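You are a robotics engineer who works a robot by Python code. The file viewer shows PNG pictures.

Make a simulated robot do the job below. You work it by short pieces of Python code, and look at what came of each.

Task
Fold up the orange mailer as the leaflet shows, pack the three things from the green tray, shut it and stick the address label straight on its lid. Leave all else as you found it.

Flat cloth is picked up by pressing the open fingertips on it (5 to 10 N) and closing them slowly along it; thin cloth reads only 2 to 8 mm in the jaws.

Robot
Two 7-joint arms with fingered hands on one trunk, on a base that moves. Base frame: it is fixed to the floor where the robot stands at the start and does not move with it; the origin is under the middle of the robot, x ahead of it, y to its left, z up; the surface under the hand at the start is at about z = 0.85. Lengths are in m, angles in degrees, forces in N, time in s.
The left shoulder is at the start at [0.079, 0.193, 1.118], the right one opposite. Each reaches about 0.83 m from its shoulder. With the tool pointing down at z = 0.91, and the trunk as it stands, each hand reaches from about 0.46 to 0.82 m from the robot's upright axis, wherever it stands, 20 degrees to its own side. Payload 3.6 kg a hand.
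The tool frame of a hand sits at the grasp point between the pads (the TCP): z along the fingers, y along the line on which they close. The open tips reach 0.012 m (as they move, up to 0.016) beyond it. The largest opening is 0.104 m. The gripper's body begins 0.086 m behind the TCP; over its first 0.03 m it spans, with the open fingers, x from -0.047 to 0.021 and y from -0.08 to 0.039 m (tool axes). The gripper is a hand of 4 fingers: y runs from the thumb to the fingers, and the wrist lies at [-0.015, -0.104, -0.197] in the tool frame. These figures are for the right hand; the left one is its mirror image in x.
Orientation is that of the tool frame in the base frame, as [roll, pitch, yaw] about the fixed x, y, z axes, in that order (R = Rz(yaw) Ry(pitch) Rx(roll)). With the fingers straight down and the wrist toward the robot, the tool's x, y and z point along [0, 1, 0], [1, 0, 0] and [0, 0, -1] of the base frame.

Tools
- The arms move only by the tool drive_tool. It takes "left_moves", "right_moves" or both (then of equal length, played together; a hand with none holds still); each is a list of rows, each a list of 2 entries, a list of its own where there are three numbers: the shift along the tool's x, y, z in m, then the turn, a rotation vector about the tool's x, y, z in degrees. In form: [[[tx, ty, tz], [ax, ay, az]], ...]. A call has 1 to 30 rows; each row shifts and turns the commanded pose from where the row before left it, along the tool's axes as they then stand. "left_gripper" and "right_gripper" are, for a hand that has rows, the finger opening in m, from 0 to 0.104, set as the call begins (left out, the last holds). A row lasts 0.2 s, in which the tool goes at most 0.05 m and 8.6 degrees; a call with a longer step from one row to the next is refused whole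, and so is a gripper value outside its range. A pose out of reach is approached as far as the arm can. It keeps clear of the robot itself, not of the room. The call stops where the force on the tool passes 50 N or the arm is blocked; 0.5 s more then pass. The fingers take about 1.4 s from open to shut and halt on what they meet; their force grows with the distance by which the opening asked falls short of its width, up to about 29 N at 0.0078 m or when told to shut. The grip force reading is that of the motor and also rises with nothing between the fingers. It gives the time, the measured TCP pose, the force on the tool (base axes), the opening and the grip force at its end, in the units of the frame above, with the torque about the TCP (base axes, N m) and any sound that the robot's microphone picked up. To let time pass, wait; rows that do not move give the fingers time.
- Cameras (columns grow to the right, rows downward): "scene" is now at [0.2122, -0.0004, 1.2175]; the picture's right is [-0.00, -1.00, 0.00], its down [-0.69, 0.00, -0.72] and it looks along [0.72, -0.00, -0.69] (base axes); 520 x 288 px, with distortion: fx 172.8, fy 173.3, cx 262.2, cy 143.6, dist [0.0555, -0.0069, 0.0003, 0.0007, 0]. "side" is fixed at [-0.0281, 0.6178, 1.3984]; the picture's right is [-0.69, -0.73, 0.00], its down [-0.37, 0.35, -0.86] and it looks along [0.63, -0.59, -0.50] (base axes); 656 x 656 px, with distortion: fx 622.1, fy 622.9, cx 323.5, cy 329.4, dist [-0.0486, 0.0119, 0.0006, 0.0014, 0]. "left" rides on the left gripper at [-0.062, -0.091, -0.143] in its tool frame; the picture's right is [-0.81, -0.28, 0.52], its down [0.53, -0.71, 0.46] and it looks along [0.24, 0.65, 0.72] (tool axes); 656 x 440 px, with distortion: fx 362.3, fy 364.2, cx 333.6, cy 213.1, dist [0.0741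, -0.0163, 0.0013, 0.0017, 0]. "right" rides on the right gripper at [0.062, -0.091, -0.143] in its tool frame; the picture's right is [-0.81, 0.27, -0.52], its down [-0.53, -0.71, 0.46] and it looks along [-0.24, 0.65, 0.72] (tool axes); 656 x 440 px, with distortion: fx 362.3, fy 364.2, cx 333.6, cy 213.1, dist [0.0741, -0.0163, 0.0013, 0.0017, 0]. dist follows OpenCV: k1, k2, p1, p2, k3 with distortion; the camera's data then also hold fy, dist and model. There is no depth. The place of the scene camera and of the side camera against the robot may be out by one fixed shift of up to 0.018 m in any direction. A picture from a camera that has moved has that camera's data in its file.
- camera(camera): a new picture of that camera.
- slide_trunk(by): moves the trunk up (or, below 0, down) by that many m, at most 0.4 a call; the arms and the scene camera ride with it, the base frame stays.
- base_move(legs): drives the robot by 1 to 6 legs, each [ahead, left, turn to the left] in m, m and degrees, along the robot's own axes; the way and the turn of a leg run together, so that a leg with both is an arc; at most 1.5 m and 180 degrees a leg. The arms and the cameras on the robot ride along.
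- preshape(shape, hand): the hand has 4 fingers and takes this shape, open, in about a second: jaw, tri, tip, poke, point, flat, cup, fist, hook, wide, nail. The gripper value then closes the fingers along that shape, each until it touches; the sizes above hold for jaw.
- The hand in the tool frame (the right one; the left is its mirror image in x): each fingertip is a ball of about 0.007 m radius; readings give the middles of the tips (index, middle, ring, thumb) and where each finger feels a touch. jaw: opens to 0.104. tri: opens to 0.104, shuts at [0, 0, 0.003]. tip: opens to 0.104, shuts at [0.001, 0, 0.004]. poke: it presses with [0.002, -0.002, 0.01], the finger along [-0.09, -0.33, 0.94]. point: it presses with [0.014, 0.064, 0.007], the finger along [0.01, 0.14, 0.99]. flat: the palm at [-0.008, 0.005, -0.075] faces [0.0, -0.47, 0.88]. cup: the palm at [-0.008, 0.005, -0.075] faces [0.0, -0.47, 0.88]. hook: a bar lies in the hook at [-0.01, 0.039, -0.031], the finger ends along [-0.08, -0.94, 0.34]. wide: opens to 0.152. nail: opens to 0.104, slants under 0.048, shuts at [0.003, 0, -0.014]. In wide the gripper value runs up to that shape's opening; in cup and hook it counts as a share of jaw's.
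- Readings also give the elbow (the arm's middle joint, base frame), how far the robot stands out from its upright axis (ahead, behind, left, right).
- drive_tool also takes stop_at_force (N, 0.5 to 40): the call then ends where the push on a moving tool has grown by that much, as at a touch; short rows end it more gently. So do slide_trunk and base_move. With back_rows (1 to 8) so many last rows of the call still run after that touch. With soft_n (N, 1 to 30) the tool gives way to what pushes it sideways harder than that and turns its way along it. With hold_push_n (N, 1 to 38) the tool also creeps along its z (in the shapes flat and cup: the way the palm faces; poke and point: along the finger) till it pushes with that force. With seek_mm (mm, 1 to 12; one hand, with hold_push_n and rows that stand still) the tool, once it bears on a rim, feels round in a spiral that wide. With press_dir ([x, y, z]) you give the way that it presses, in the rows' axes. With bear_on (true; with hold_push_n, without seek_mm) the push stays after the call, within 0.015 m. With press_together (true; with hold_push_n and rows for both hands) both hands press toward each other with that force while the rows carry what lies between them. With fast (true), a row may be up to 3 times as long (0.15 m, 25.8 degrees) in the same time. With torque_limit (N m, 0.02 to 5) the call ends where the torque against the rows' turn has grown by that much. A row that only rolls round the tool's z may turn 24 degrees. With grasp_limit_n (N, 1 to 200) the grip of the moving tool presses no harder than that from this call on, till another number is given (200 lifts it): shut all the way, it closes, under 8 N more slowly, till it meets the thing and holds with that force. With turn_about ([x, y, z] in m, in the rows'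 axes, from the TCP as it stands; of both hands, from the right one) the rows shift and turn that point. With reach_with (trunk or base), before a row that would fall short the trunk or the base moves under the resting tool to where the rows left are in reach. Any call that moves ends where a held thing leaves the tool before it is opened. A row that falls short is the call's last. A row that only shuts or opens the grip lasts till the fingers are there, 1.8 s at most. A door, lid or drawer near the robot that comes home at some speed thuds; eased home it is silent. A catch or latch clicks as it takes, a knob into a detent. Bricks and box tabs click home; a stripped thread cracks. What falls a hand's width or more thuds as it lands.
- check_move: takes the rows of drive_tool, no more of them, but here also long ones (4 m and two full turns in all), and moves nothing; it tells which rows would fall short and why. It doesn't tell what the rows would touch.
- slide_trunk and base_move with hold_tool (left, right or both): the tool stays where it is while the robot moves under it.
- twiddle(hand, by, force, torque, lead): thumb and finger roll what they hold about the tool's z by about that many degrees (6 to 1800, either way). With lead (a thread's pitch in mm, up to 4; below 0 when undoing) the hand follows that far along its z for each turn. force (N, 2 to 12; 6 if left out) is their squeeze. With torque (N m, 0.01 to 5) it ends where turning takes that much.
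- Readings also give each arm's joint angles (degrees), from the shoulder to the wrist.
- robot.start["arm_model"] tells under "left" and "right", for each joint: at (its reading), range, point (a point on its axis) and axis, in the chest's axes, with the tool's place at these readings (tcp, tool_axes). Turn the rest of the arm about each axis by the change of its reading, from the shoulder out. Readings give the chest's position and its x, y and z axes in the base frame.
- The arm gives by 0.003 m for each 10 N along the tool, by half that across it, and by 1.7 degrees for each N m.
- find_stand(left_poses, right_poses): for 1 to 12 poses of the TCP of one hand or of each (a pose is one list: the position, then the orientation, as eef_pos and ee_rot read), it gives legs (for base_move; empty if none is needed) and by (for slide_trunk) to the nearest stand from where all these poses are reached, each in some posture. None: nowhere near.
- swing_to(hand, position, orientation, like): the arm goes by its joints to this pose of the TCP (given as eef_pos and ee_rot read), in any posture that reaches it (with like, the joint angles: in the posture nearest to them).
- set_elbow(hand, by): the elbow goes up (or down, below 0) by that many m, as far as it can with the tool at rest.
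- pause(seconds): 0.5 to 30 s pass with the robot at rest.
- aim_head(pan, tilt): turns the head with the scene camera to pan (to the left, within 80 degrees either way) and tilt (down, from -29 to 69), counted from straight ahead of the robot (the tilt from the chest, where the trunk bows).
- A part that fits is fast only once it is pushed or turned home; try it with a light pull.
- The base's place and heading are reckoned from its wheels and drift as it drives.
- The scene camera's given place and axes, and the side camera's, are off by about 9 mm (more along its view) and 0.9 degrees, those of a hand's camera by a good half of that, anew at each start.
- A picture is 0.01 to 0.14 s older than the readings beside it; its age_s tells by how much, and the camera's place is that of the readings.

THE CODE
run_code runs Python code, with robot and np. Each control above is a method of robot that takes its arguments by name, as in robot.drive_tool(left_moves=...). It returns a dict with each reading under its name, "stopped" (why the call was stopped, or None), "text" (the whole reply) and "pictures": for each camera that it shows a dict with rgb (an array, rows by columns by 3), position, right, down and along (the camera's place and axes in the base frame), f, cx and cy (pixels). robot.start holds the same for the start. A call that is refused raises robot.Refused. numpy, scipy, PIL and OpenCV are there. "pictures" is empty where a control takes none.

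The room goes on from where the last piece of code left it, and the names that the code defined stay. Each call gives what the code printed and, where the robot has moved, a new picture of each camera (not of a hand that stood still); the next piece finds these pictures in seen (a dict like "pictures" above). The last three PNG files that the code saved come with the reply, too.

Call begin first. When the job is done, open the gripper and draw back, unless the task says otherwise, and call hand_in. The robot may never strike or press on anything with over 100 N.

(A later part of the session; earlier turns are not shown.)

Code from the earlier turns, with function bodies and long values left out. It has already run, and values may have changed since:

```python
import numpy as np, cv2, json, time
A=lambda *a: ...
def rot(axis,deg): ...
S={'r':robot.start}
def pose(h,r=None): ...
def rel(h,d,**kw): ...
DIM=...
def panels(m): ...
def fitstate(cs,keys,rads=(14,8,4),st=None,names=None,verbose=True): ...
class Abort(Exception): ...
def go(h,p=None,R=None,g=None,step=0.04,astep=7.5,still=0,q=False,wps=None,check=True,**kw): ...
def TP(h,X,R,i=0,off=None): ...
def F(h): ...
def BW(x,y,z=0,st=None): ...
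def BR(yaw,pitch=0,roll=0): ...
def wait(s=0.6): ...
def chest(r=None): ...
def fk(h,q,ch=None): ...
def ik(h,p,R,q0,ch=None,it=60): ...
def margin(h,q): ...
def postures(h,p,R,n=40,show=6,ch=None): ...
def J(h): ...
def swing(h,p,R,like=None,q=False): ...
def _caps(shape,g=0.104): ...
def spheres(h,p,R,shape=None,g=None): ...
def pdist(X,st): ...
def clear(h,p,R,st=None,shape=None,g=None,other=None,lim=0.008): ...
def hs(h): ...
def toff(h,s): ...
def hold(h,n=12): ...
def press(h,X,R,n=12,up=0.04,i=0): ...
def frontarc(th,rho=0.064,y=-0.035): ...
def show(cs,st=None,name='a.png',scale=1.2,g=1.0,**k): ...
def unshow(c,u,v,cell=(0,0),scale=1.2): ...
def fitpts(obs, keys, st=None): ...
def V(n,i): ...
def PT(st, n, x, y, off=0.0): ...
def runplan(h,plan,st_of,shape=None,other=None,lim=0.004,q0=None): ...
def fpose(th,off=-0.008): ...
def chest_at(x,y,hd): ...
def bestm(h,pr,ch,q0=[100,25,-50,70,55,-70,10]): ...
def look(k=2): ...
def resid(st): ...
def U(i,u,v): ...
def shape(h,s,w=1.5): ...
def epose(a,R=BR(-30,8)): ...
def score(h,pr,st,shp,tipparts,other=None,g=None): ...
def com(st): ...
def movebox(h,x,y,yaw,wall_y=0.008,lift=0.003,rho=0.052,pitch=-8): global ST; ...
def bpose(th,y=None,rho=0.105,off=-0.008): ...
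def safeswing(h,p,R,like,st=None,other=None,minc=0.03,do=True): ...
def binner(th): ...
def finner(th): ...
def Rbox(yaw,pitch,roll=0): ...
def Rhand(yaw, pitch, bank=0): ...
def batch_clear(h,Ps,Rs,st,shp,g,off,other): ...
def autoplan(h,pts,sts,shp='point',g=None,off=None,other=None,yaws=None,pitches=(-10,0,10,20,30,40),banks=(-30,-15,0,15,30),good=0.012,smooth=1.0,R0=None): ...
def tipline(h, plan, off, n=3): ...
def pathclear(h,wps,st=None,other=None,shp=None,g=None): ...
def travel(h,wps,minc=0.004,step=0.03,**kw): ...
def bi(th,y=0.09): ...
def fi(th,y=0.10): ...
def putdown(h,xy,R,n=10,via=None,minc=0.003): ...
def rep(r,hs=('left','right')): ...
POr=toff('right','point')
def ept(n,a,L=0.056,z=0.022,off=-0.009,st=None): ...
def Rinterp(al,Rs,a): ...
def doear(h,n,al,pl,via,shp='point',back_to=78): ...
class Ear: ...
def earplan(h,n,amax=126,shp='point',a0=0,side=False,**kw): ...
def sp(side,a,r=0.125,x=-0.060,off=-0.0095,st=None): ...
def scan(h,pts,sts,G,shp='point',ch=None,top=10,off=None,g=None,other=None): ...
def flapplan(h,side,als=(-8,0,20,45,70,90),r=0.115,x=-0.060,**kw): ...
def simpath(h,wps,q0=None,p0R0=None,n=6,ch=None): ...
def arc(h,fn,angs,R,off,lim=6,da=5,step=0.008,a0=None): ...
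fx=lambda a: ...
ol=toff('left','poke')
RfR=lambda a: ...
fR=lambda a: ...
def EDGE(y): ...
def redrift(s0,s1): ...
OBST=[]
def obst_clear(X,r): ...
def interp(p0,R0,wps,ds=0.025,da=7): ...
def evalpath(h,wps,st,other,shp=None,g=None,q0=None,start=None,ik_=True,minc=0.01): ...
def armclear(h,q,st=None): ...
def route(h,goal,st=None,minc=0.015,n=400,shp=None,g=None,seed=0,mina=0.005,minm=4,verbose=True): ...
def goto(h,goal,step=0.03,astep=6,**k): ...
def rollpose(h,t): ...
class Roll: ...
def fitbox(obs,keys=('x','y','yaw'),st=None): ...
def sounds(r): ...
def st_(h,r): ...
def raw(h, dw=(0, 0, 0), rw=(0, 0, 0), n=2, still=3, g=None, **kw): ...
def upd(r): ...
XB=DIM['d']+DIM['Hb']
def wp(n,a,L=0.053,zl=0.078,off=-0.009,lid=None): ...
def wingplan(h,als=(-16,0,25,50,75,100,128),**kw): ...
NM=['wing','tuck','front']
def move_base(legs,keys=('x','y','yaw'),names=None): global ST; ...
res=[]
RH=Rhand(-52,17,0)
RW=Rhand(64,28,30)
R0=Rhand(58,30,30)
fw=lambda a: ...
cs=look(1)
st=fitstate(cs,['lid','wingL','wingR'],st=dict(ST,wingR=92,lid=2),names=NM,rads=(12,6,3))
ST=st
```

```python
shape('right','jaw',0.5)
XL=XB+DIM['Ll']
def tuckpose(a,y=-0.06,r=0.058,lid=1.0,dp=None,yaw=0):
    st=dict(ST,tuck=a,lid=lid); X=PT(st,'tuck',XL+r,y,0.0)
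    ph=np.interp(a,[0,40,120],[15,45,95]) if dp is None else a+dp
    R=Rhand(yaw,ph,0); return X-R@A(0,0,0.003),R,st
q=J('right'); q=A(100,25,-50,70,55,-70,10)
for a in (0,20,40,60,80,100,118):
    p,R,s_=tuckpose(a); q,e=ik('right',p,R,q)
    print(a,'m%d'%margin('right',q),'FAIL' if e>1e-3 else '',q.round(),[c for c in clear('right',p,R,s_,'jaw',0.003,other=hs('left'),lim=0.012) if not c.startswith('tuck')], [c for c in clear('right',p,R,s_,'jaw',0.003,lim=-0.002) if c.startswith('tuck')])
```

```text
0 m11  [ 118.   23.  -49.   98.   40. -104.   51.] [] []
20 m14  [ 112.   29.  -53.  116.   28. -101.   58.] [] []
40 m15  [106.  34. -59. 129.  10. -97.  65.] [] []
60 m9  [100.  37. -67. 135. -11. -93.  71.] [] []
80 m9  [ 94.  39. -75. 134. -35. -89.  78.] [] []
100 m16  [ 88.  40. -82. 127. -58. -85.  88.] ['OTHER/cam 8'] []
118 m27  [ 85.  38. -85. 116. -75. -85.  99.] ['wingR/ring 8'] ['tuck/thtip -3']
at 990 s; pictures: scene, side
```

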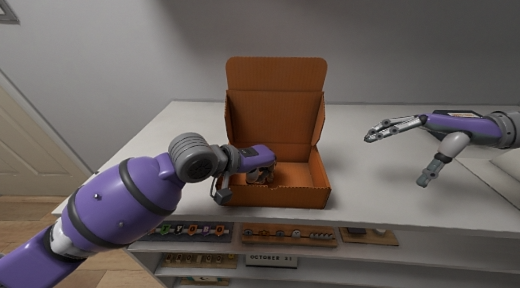

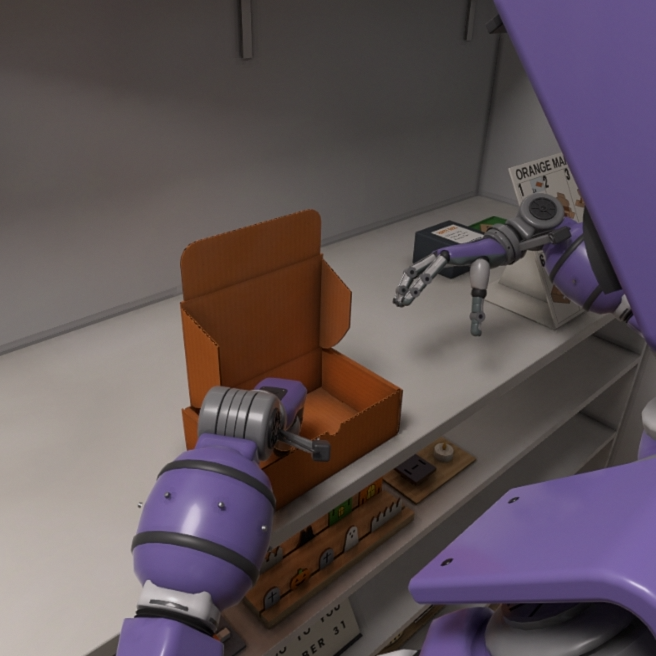

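```python
shape('right','tip',0.5)
def tuckpose(a,y=-0.045,r=0.057,lid=1.5,lean=22):
    st=dict(ST,tuck=a,lid=lid); X=PT(st,'tuck',XL+r,y,0.0)
    ph=np.interp(a,[0,40,120],[12,45,98])
    R=Rhand(0,ph,0)@rot([0,1,0],lean); return X-R@A(0,0,0.003),R,st
q=A(100,25,-50,70,55,-70,10)
for a in (0,20,40,60,80,100,118):
    p,R,s_=tuckpose(a); q,e=ik('right',p,R,q)
    print(a,'m%d'%margin('right',q),'FAIL' if e>1e-3 else '',q.round(),fk('right',q)[2][5].round(2),[c for c in clear('right',p,R,s_,'tip',0.003,other=hs('left'),lim=0.012) if not c.startswith('tuck')], [c for c in clear('right',p,R,s_,'tip',0.003,lim=0.0) if c.startswith('tuck')])
p,R,_=tuckpose(0)
go('right',g=0.04,still=3,q=True)
goto('right',(p+A(0,0,0.04),R))
cs=look(1); show(cs,ST,name='a.png'); print(J('right'),F('left'))
```

```text
0 m23  [110.  28. -40. 100.  51. -92.  57.] [0.39 0.06 1.29] [] ['tuck/thtip -0']
20 m26  [102.  34. -40. 118.  38. -84.  62.] [0.34 0.06 1.24] [] ['tuck/thtip -0']
40 m13  [ 91.  39. -42. 130.  18. -73.  66.] [0.3  0.06 1.17] [] ['tuck/thtip -0']
60 m8  [ 79.  42. -44. 135.  -5. -62.  70.] [0.28 0.06 1.11] [] ['tuck/thtip -0']
80 m10  [ 66.  41. -44. 134. -32. -48.  78.] [0.28 0.06 1.04] [] ['tuck/thtip -0']
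100 m18  [ 52.  34. -37. 125. -67. -31.  96.] [0.29 0.06 0.98] [] ['tuck/thtip -2']
118 m30  [  50.   31.  -38.  114. -110.  -34.  132.] [0.32 0.06 0.92] ['front/wrist 8', 'feR/wrist 11', 'sideR/wrist 8', 'stripR/wrist 10', 'inR/wrist 11'] ['tuck/itip -0', 'tuck/thtip -3']
route 2 wps, margin 28 arm 65 hand 21 mm [123.  32. -51.  95.  61. -87.  61.]
[122.5  31.6 -50.6  94.5  60.5 -86.8  60. ] [-6.   5.4 24.4]
at 1000 s; pictures: scene, right, side, a.png
```

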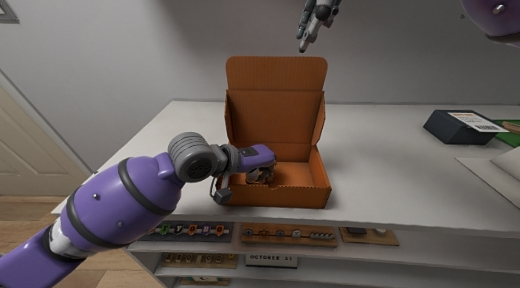

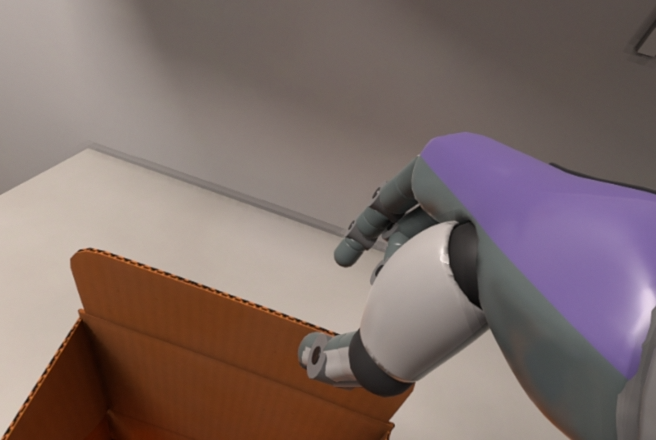

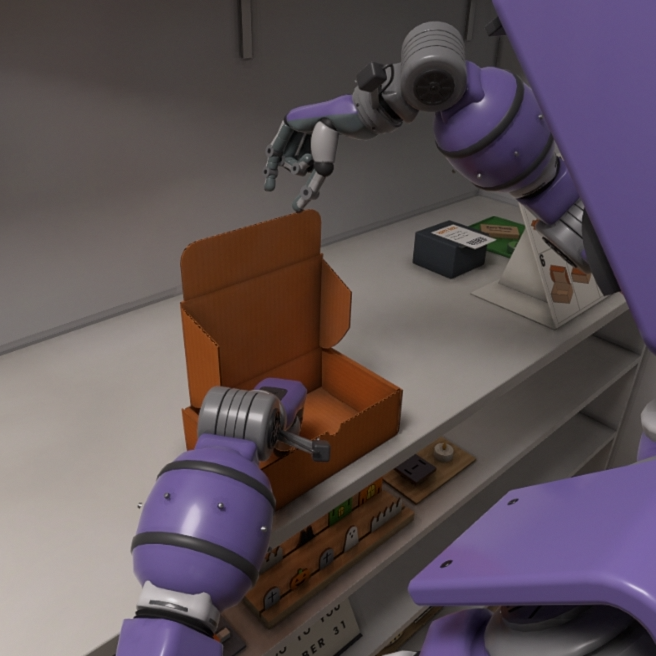

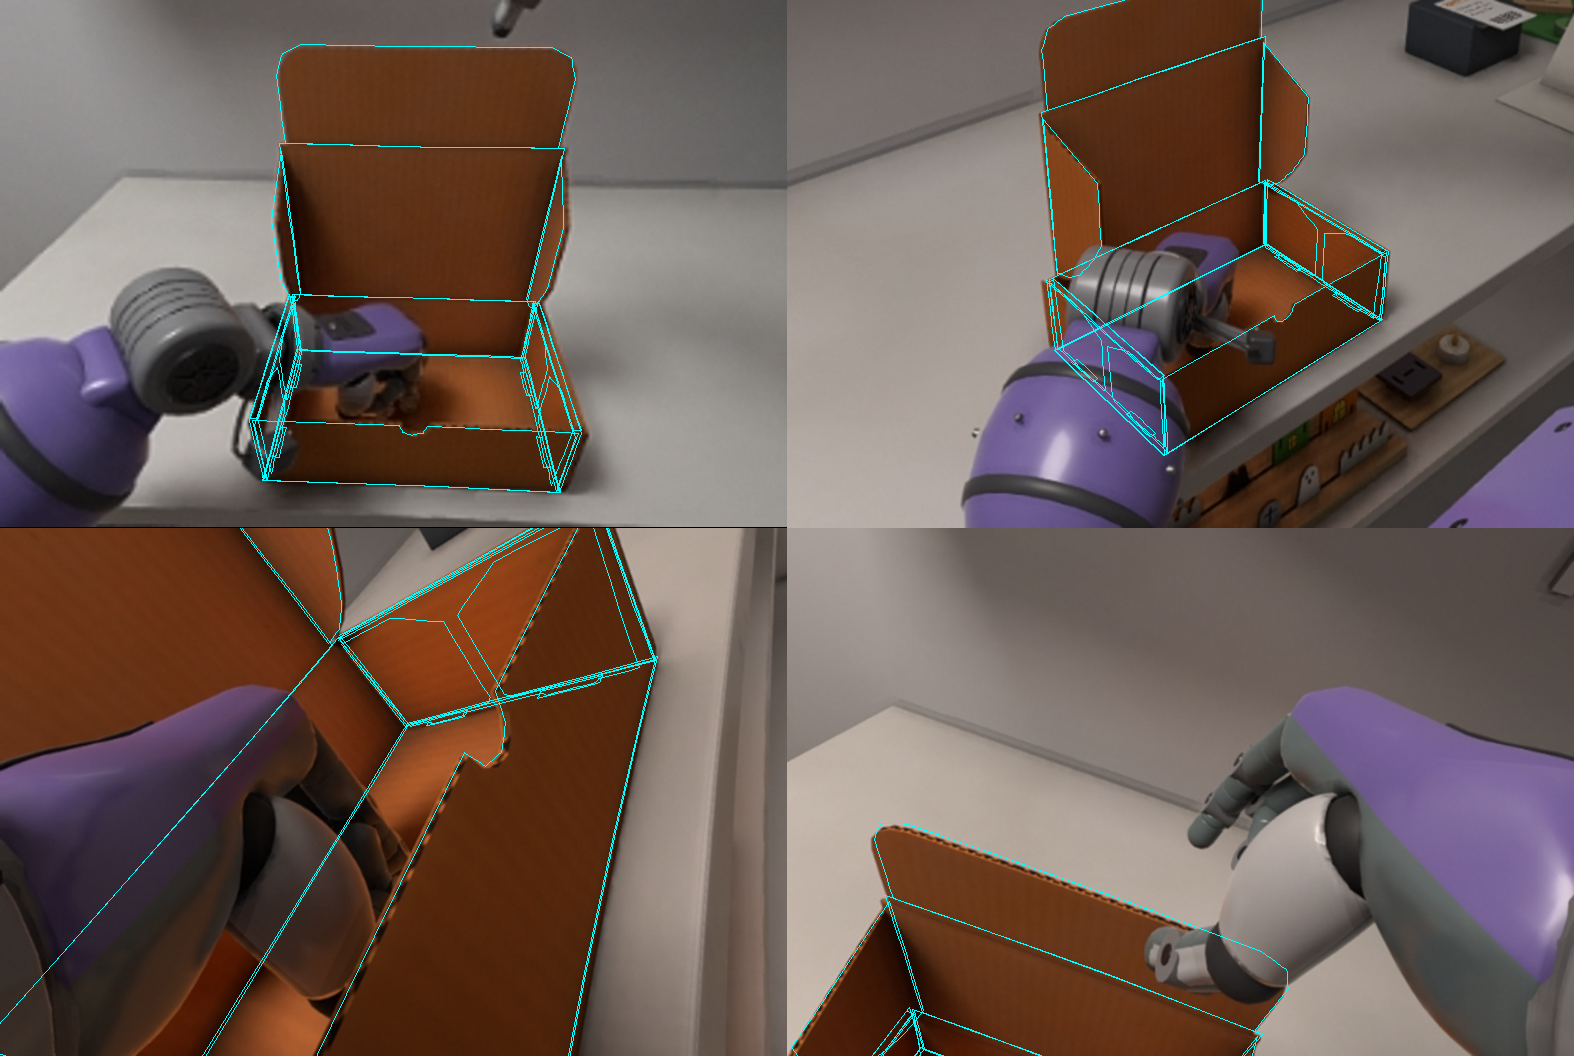

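```python
def tuckpose(a,y=-0.045,r=0.055,lid=1.5,lean=22):
    st=dict(ST,tuck=a,lid=lid); X=PT(st,'tuck',XL+r,y,0.0)+A(0,0,-np.interp(a,[0,15,40,70],[0,0.003,0.003,0]))
    ph=np.interp(a,[0,40,80,120],[12,42,70,85])
    R=Rhand(0,ph,0)@rot([0,1,0],lean); return X-R@A(0,0,0.003),R,st
p,R,_=tuckpose(0)
go('right',p,R,step=0.008,q=True)
r=go('right',g=0.0,still=6,grasp_limit_n=20)
def tarc(a0,bs,lim=16):
    for b in bs:
        n=max(1,int(np.ceil(abs(b-a0)/5))); r=go('right',wps=[tuckpose(t)[:2] for t in np.linspace(a0,b,n+1)[1:]],step=0.005,astep=3,still=3,q=True); a0=b
        f=A(r['right_mean force']); print(b,f.round(1),r['right_gripper_width'],end='; ')
        if np.linalg.norm(f)>lim or r['stopped']: raise Abort('force')
tarc(0,[10,20,32,45])
cs=look(1); st=fitstate(cs,['lid','tuck'],st=dict(ST,tuck=40,lid=3),names=['wing','tuck'],rads=(16,10,6,3)); show(cs,st,name='a.png')
```

```text
right [0.5359, 0.1413, 1.1332] [167.3, -21.4, 92.3] F [-0.6, 0.5, -1.1] w 0.0 g 19.8 [[0.0016, -0.0002, 0.0024], None, None, [0.0001, -0.0029, 0.0032]]
10 [-0.4 -2.  -0. ] 0.0; 20 [-1.6 -4.1  6.9] 0.0; 32 [-3.  -2.4 14.8] 0.0; 45 [-3.2 -3.4 13.9] 0.0; fit {'lid': 2.7, 'tuck': 40.6} med 0.5 n 49
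at 1012 s; pictures: scene, right, side, a.png
```

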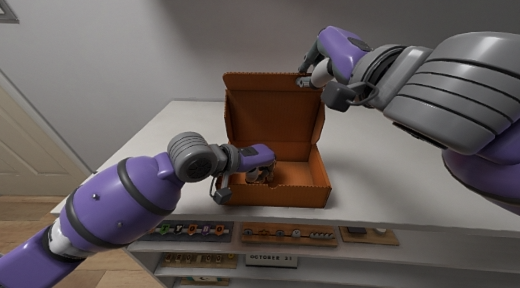

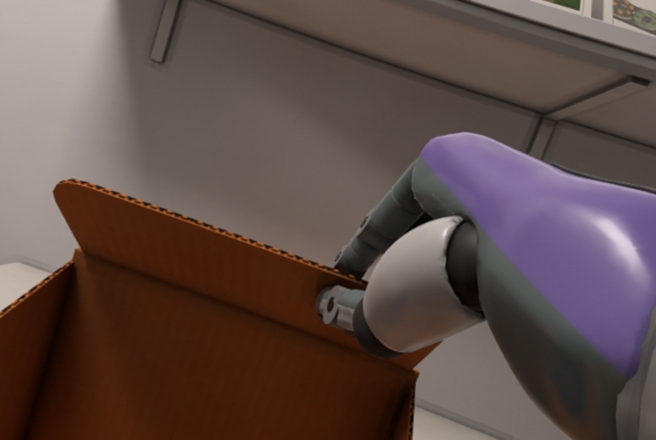

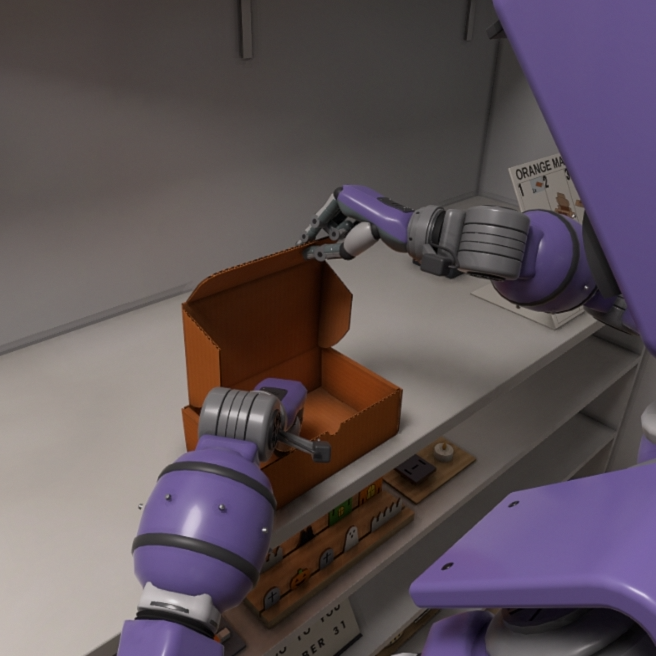

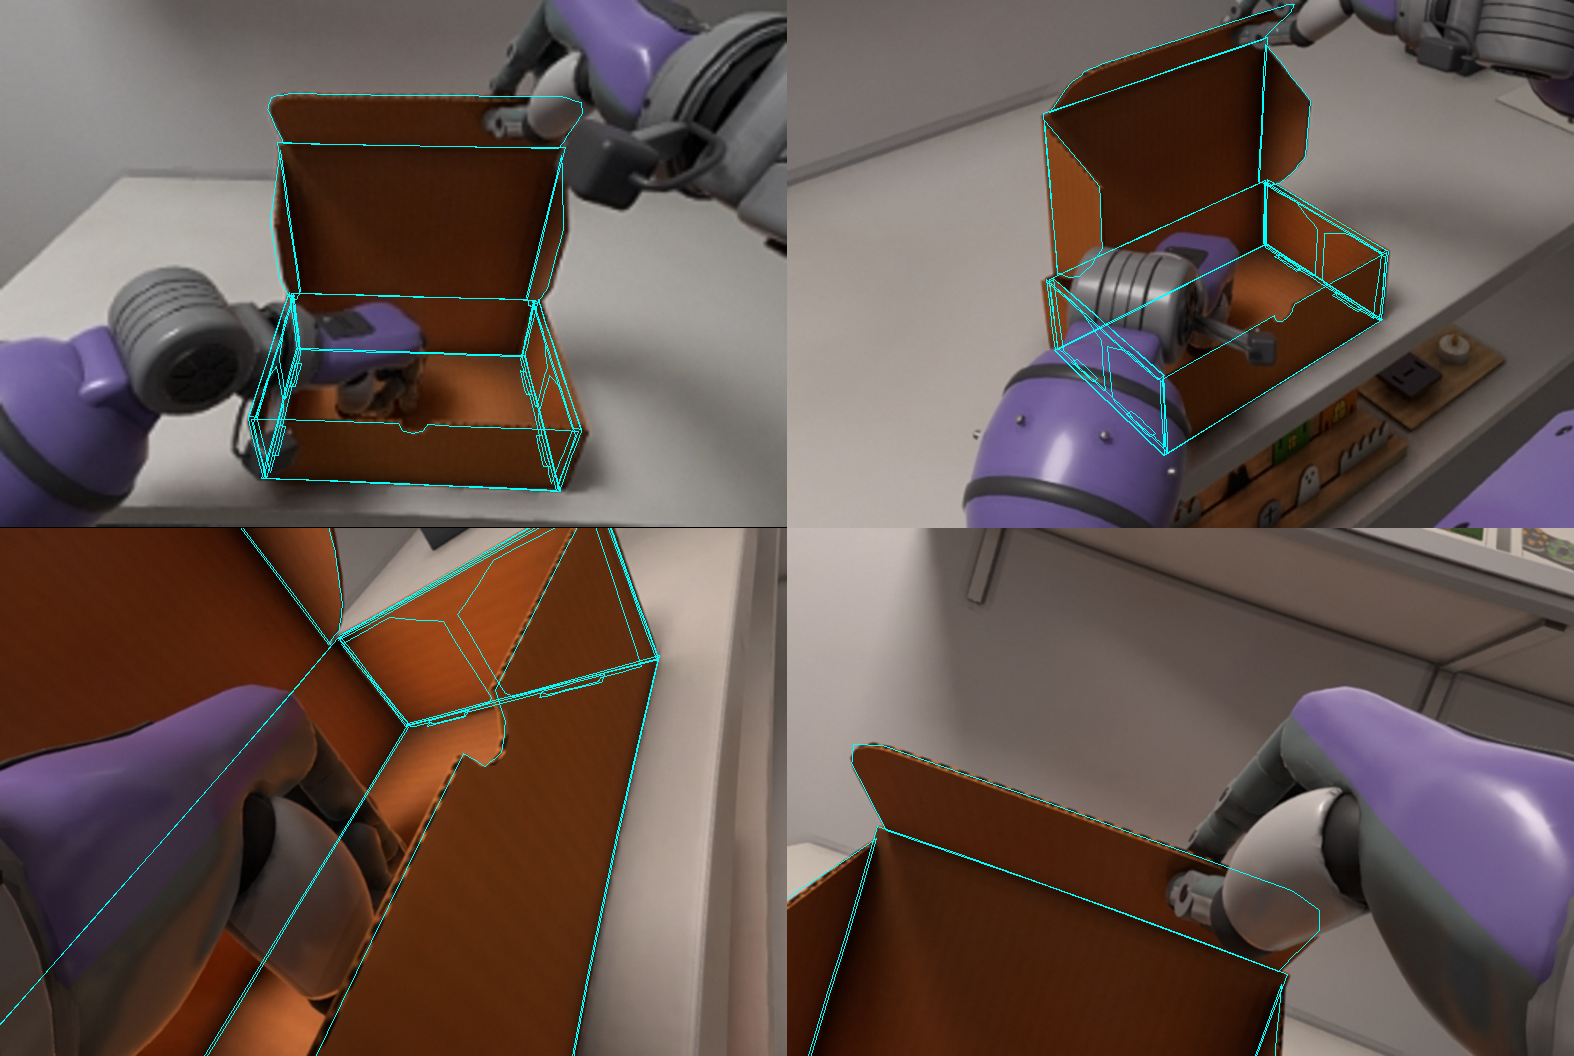

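```python
tarc(45,[55,65,75,85],lim=18)
cs=look(1); st=fitstate(cs,['lid','tuck'],st=dict(ST,tuck=82,lid=3),names=['wing','tuck'],rads=(16,10,6,3)); show(cs,st,name='a.png'); print(J('right'))
```

```text
55 [-2.3 -4.8  9.4] 0.0; 65 [-2.4 -5.8  8.6] 0.0; 75 [-1.7 -6.2  7.5] 0.0; 85 [-1.9 -5.6  6.9] 0.0; fit {'lid': 2.1, 'tuck': 82.7} med 0.39 n 39
[ 76.4  47.5 -57.8 133.  -37.5 -54.1  91.4]
at 1019 s; pictures: scene, right, side, a.png
```

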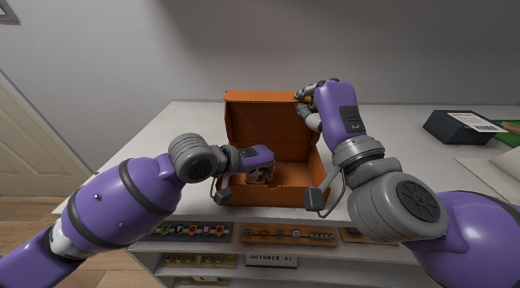

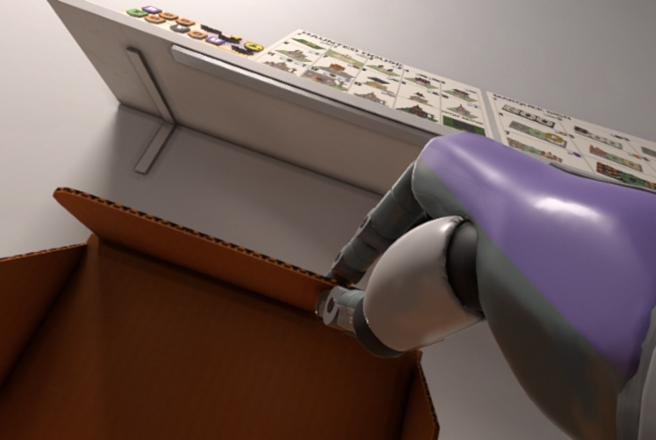

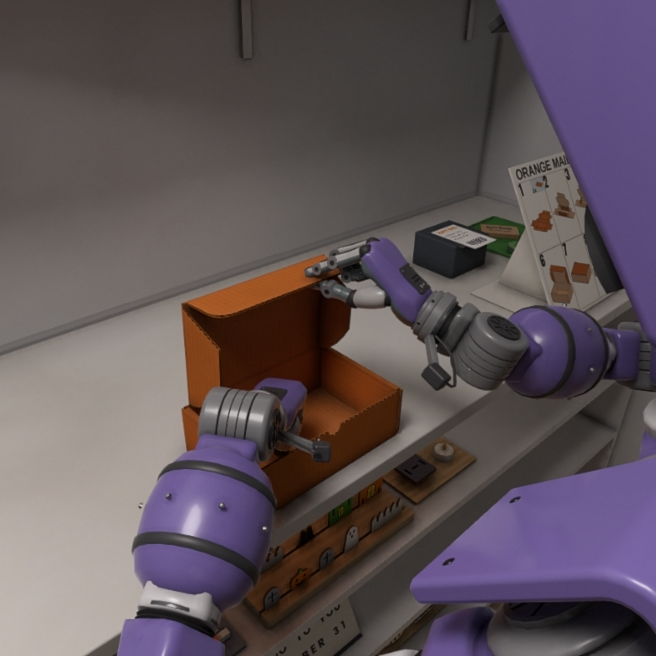

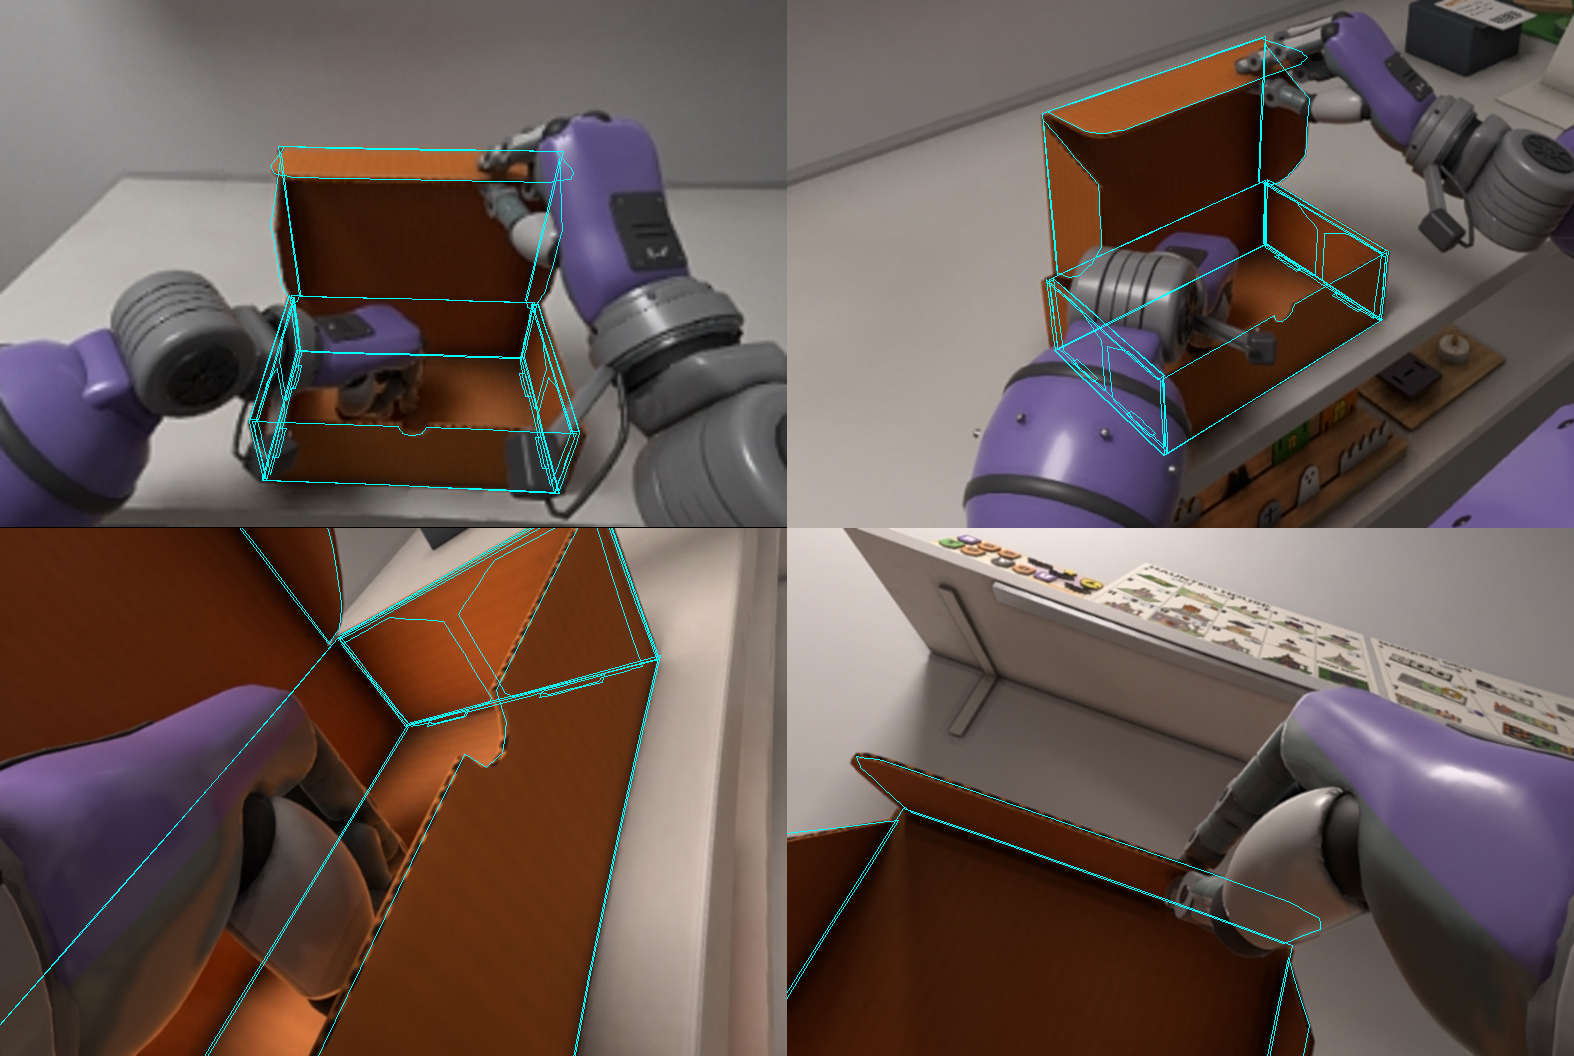

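```python
offT=A(0.002,0.015+0.007,0.0035)
Rt=lambda a:Rhand(0,np.interp(a,[85,118],[72,80]),0)@rot([0,1,0],22)
ft=lambda a:PT(dict(ST,tuck=a,lid=1.5),'tuck',XL+0.05,-0.045,-0.0085)
go('right',wps=[(ft(85)-Rt(85)@offT,Rt(85))],g=0.03,step=0.004,still=3,q=True)
print(clear('right',ft(118)-Rt(118)@offT,Rt(118),dict(ST,tuck=118),'tip',0.03,other=hs('left'),lim=0.008))
arc('right',ft,[95,107,119],Rt,offT,a0=85,lim=10,step=0.005)
cs=look(1); st=fitstate(cs,['lid','tuck'],st=dict(ST,tuck=115,lid=3),names=['wing','tuck'],rads=(16,10,6,3)); show(cs,st,name='a.png'); print(J('right'))
```

```text
['tuck/itip 0']
95 [-1.   0.7  3.5]; 107 [-1.1  0.1  3.5]; 119 [-2.   0.4  5.3]; 
fit {'lid': 2.2, 'tuck': 115.0} med 0.71 n 56
[ 66.6  45.6 -58.2 124.7 -65.2 -48.2 107. ]
at 1025 s; pictures: scene, right, side, a.png
```

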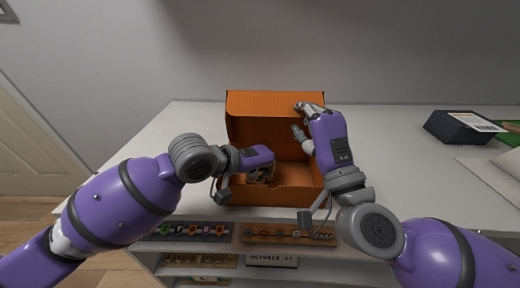

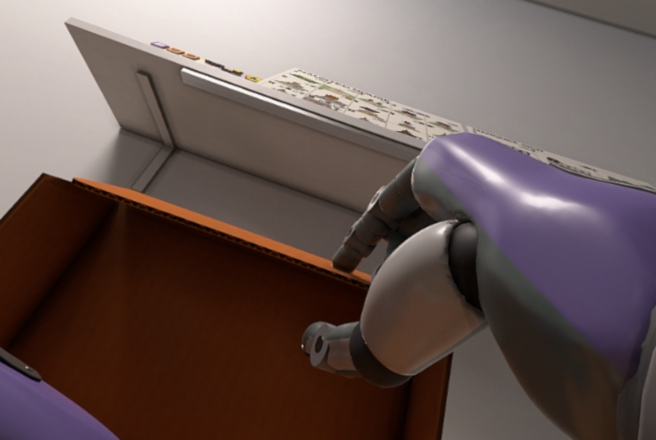

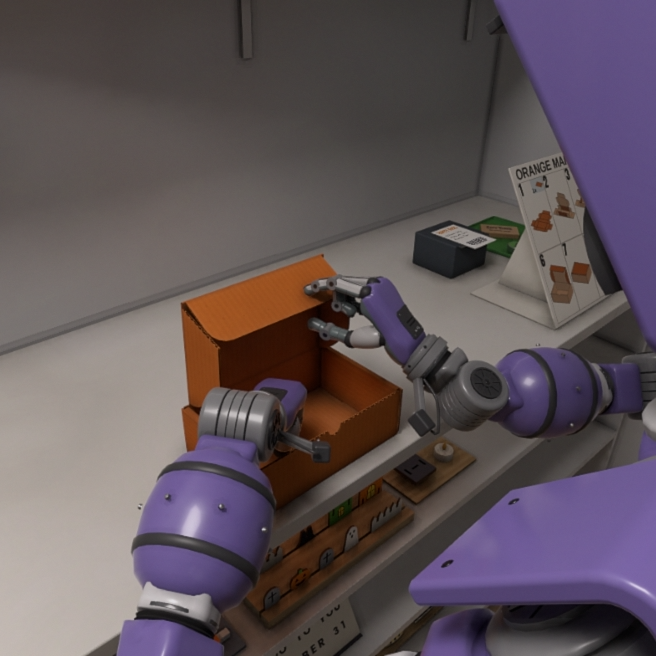

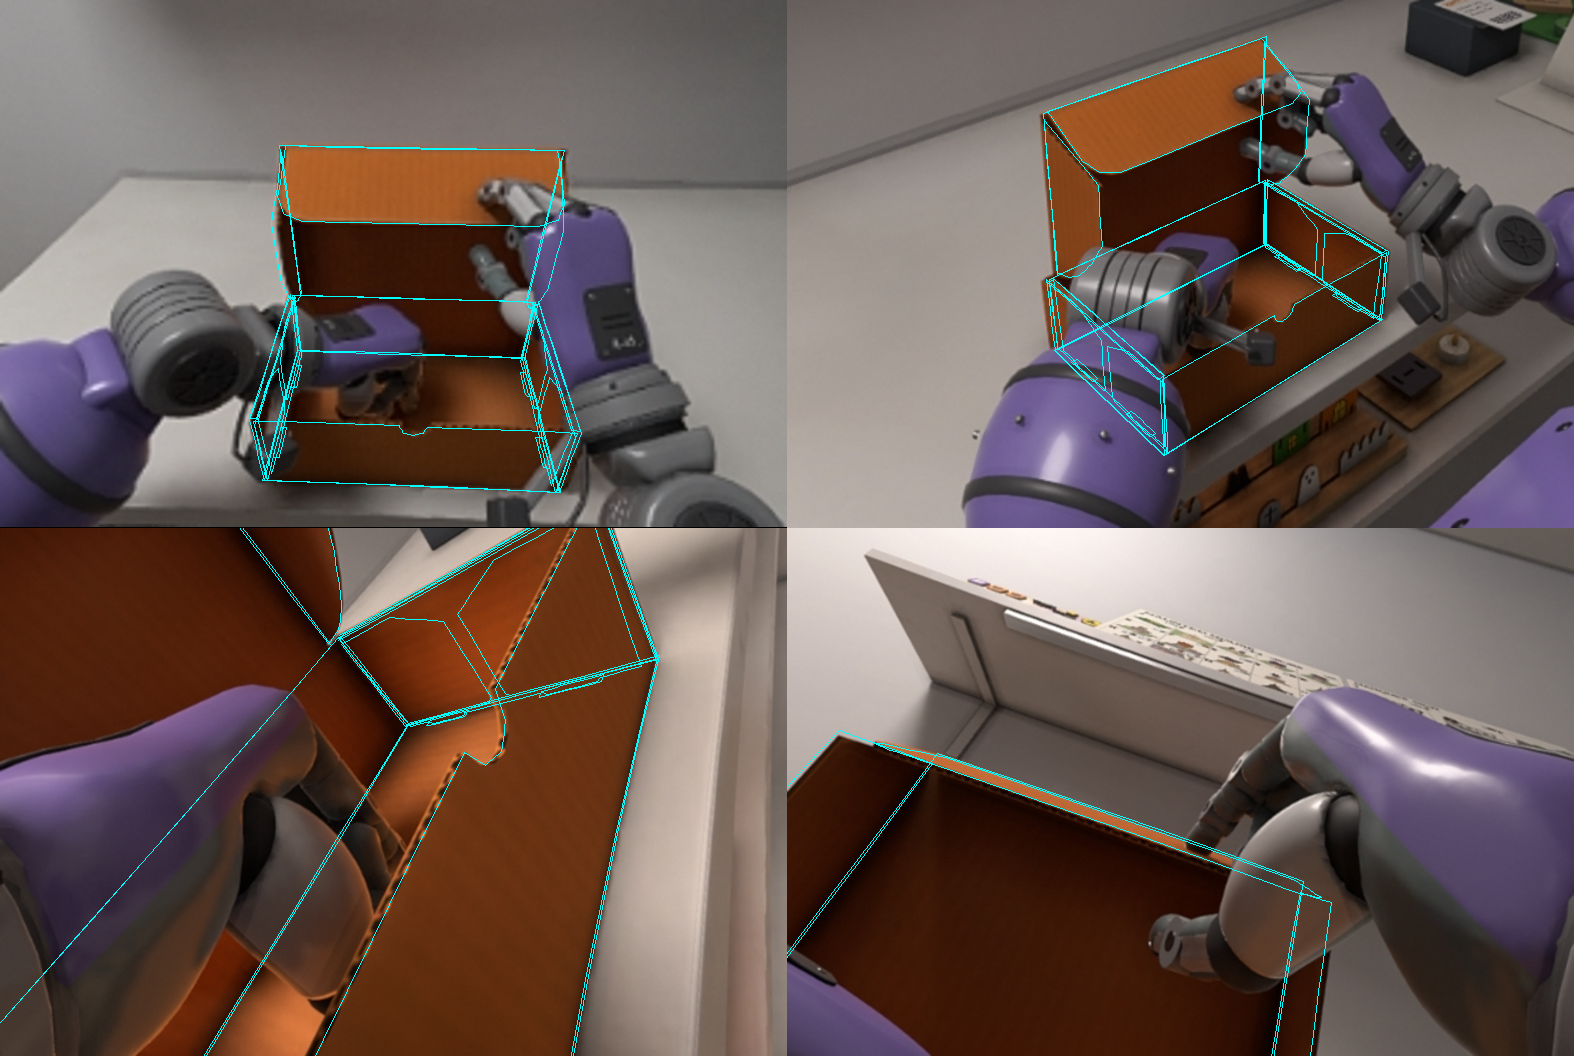

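```python
Rt=lambda a:Rhand(0,np.interp(a,[70,118],[72,80]),0)@rot([0,1,0],22)
arc('right',ft,[95,70],Rt,offT,a0=119,lim=10,step=0.006)
rel('right',(-0.025,-0.04,0.0),step=0.012,q=True)
ST=dict(ST,tuck=80)
goto('right',(BW(-0.08,-0.24,0.18),Rhand(50,30,0)))
rel('left',(0,0,0.02),step=0.008,q=True)
goto('left',(BW(-0.09,0.27,0.17),Rhand(-58,25,0)))
cs=look(1); st=fitstate(cs,['x','y','yaw','tuck','wingL','wingR'],st=dict(ST,lid=2),names=NM,rads=(12,6,3)); show(cs,st,name='a.png')
```

```text
95 [-0.5  0.   1.2]; 70 [ 0.1 -0.2  0. ]; 
route 2 wps, margin 5 arm 146 hand 15 mm [  3.  80.  41. 122. -62.  44. 149.]
route 2 wps, margin 25 arm 59 hand 15 mm [ 48.  79.  -2. 112. 124. -58. -42.]
fit {'x': 0.4728, 'y': 0.1906, 'yaw': -1.1, 'tuck': 80.3, 'wingL': 93.4, 'wingR': 92.5} med 0.48 n 87
at 1037 s; pictures: scene, right, left, side, a.png
```

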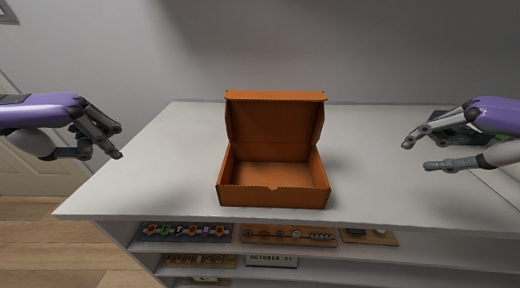

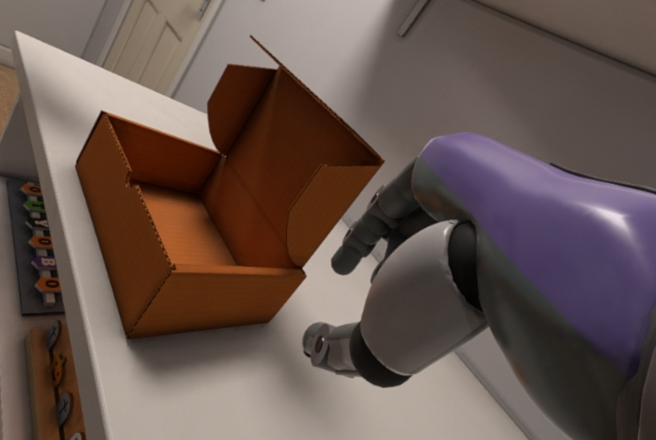

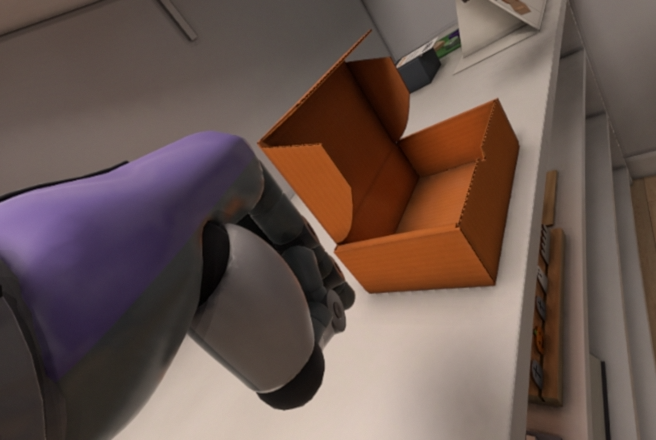

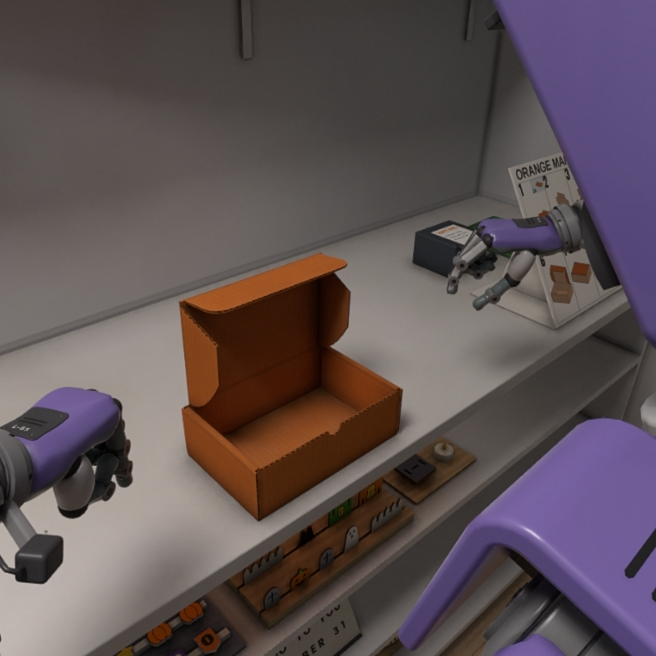

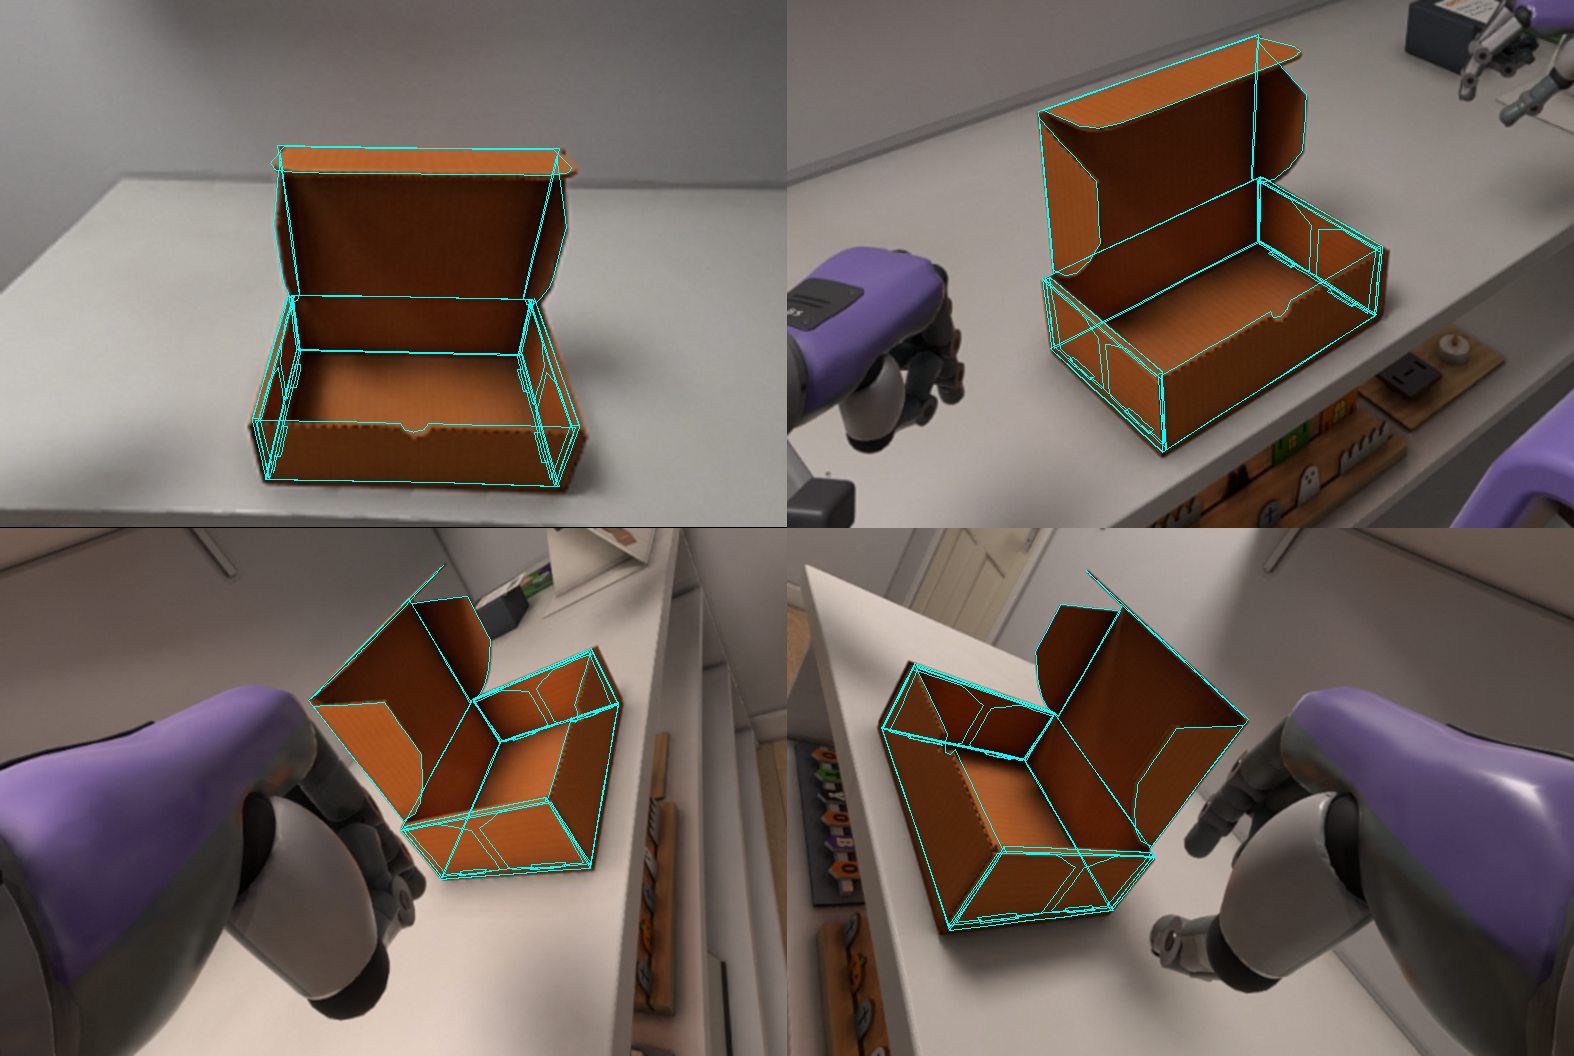

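```python
_panels=panels
def panels(m):
    Pn=_panels(m); a=0.0792; b=0.1227; H=0.076
    Pn['shellF']=('floor',(-a,0),(-1,0),[(-a,0.122),(-a-H,0.122),(-a-H,-0.122),(-a,-0.122)],[0,2,3])
    for s,n in((1,'L'),(-1,'R')):
        Pn['shell'+n]=('floor',(0,s*b),(0,s),[(-0.078,s*b),(-0.078,s*(b+H)),(0.078,s*(b+H)),(0.078,s*b)],[0,1,2,3])
    return Pn
ST=dict(st,x=0.468,yaw=-2,lid=0,shellF=90,shellL=90,shellR=90); NM=['wing','tuck','front','shell']
cs=look(2); st=fitstate(cs,['x','y','yaw','lid','tuck','wingL','wingR'],st=ST,names=NM,rads=(6,4,3)); show(cs,st,name='a.png',only=['shellF','shellL','shellR','tuck','wingL','wingR']); ST=st
move_base([[-0.18,0,0]])
print(J('right'),J('left'),pose('right')[0],pose('left')[0])
```

```text
fit {'x': 0.471, 'y': 0.19, 'yaw': -1.4, 'lid': 1.3, 'tuck': 81.1, 'wingL': 92.8, 'wingR': 93.9} med 0.49 n 150
fit {'x': 0.4712, 'y': 0.1889, 'yaw': -1.3} med 0.31 n 112
[-0.2595, 0.2148, -0.2] None
fit {'x': 0.4718, 'y': 0.1882, 'yaw': -2.5} med 0.42 n 96
drift 0.0006 -0.0008 -1.16
[ 11.2  77.7  33.8 122.2 -64.   45.3 149.9] [ 47.1  78.4   0.  112.2 123.4 -58.9 -41. ] [ 0.2008 -0.046   1.0308] [0.2065 0.4654 1.024 ]
at 1039 s; pictures: scene, right, left, side, a.png
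```

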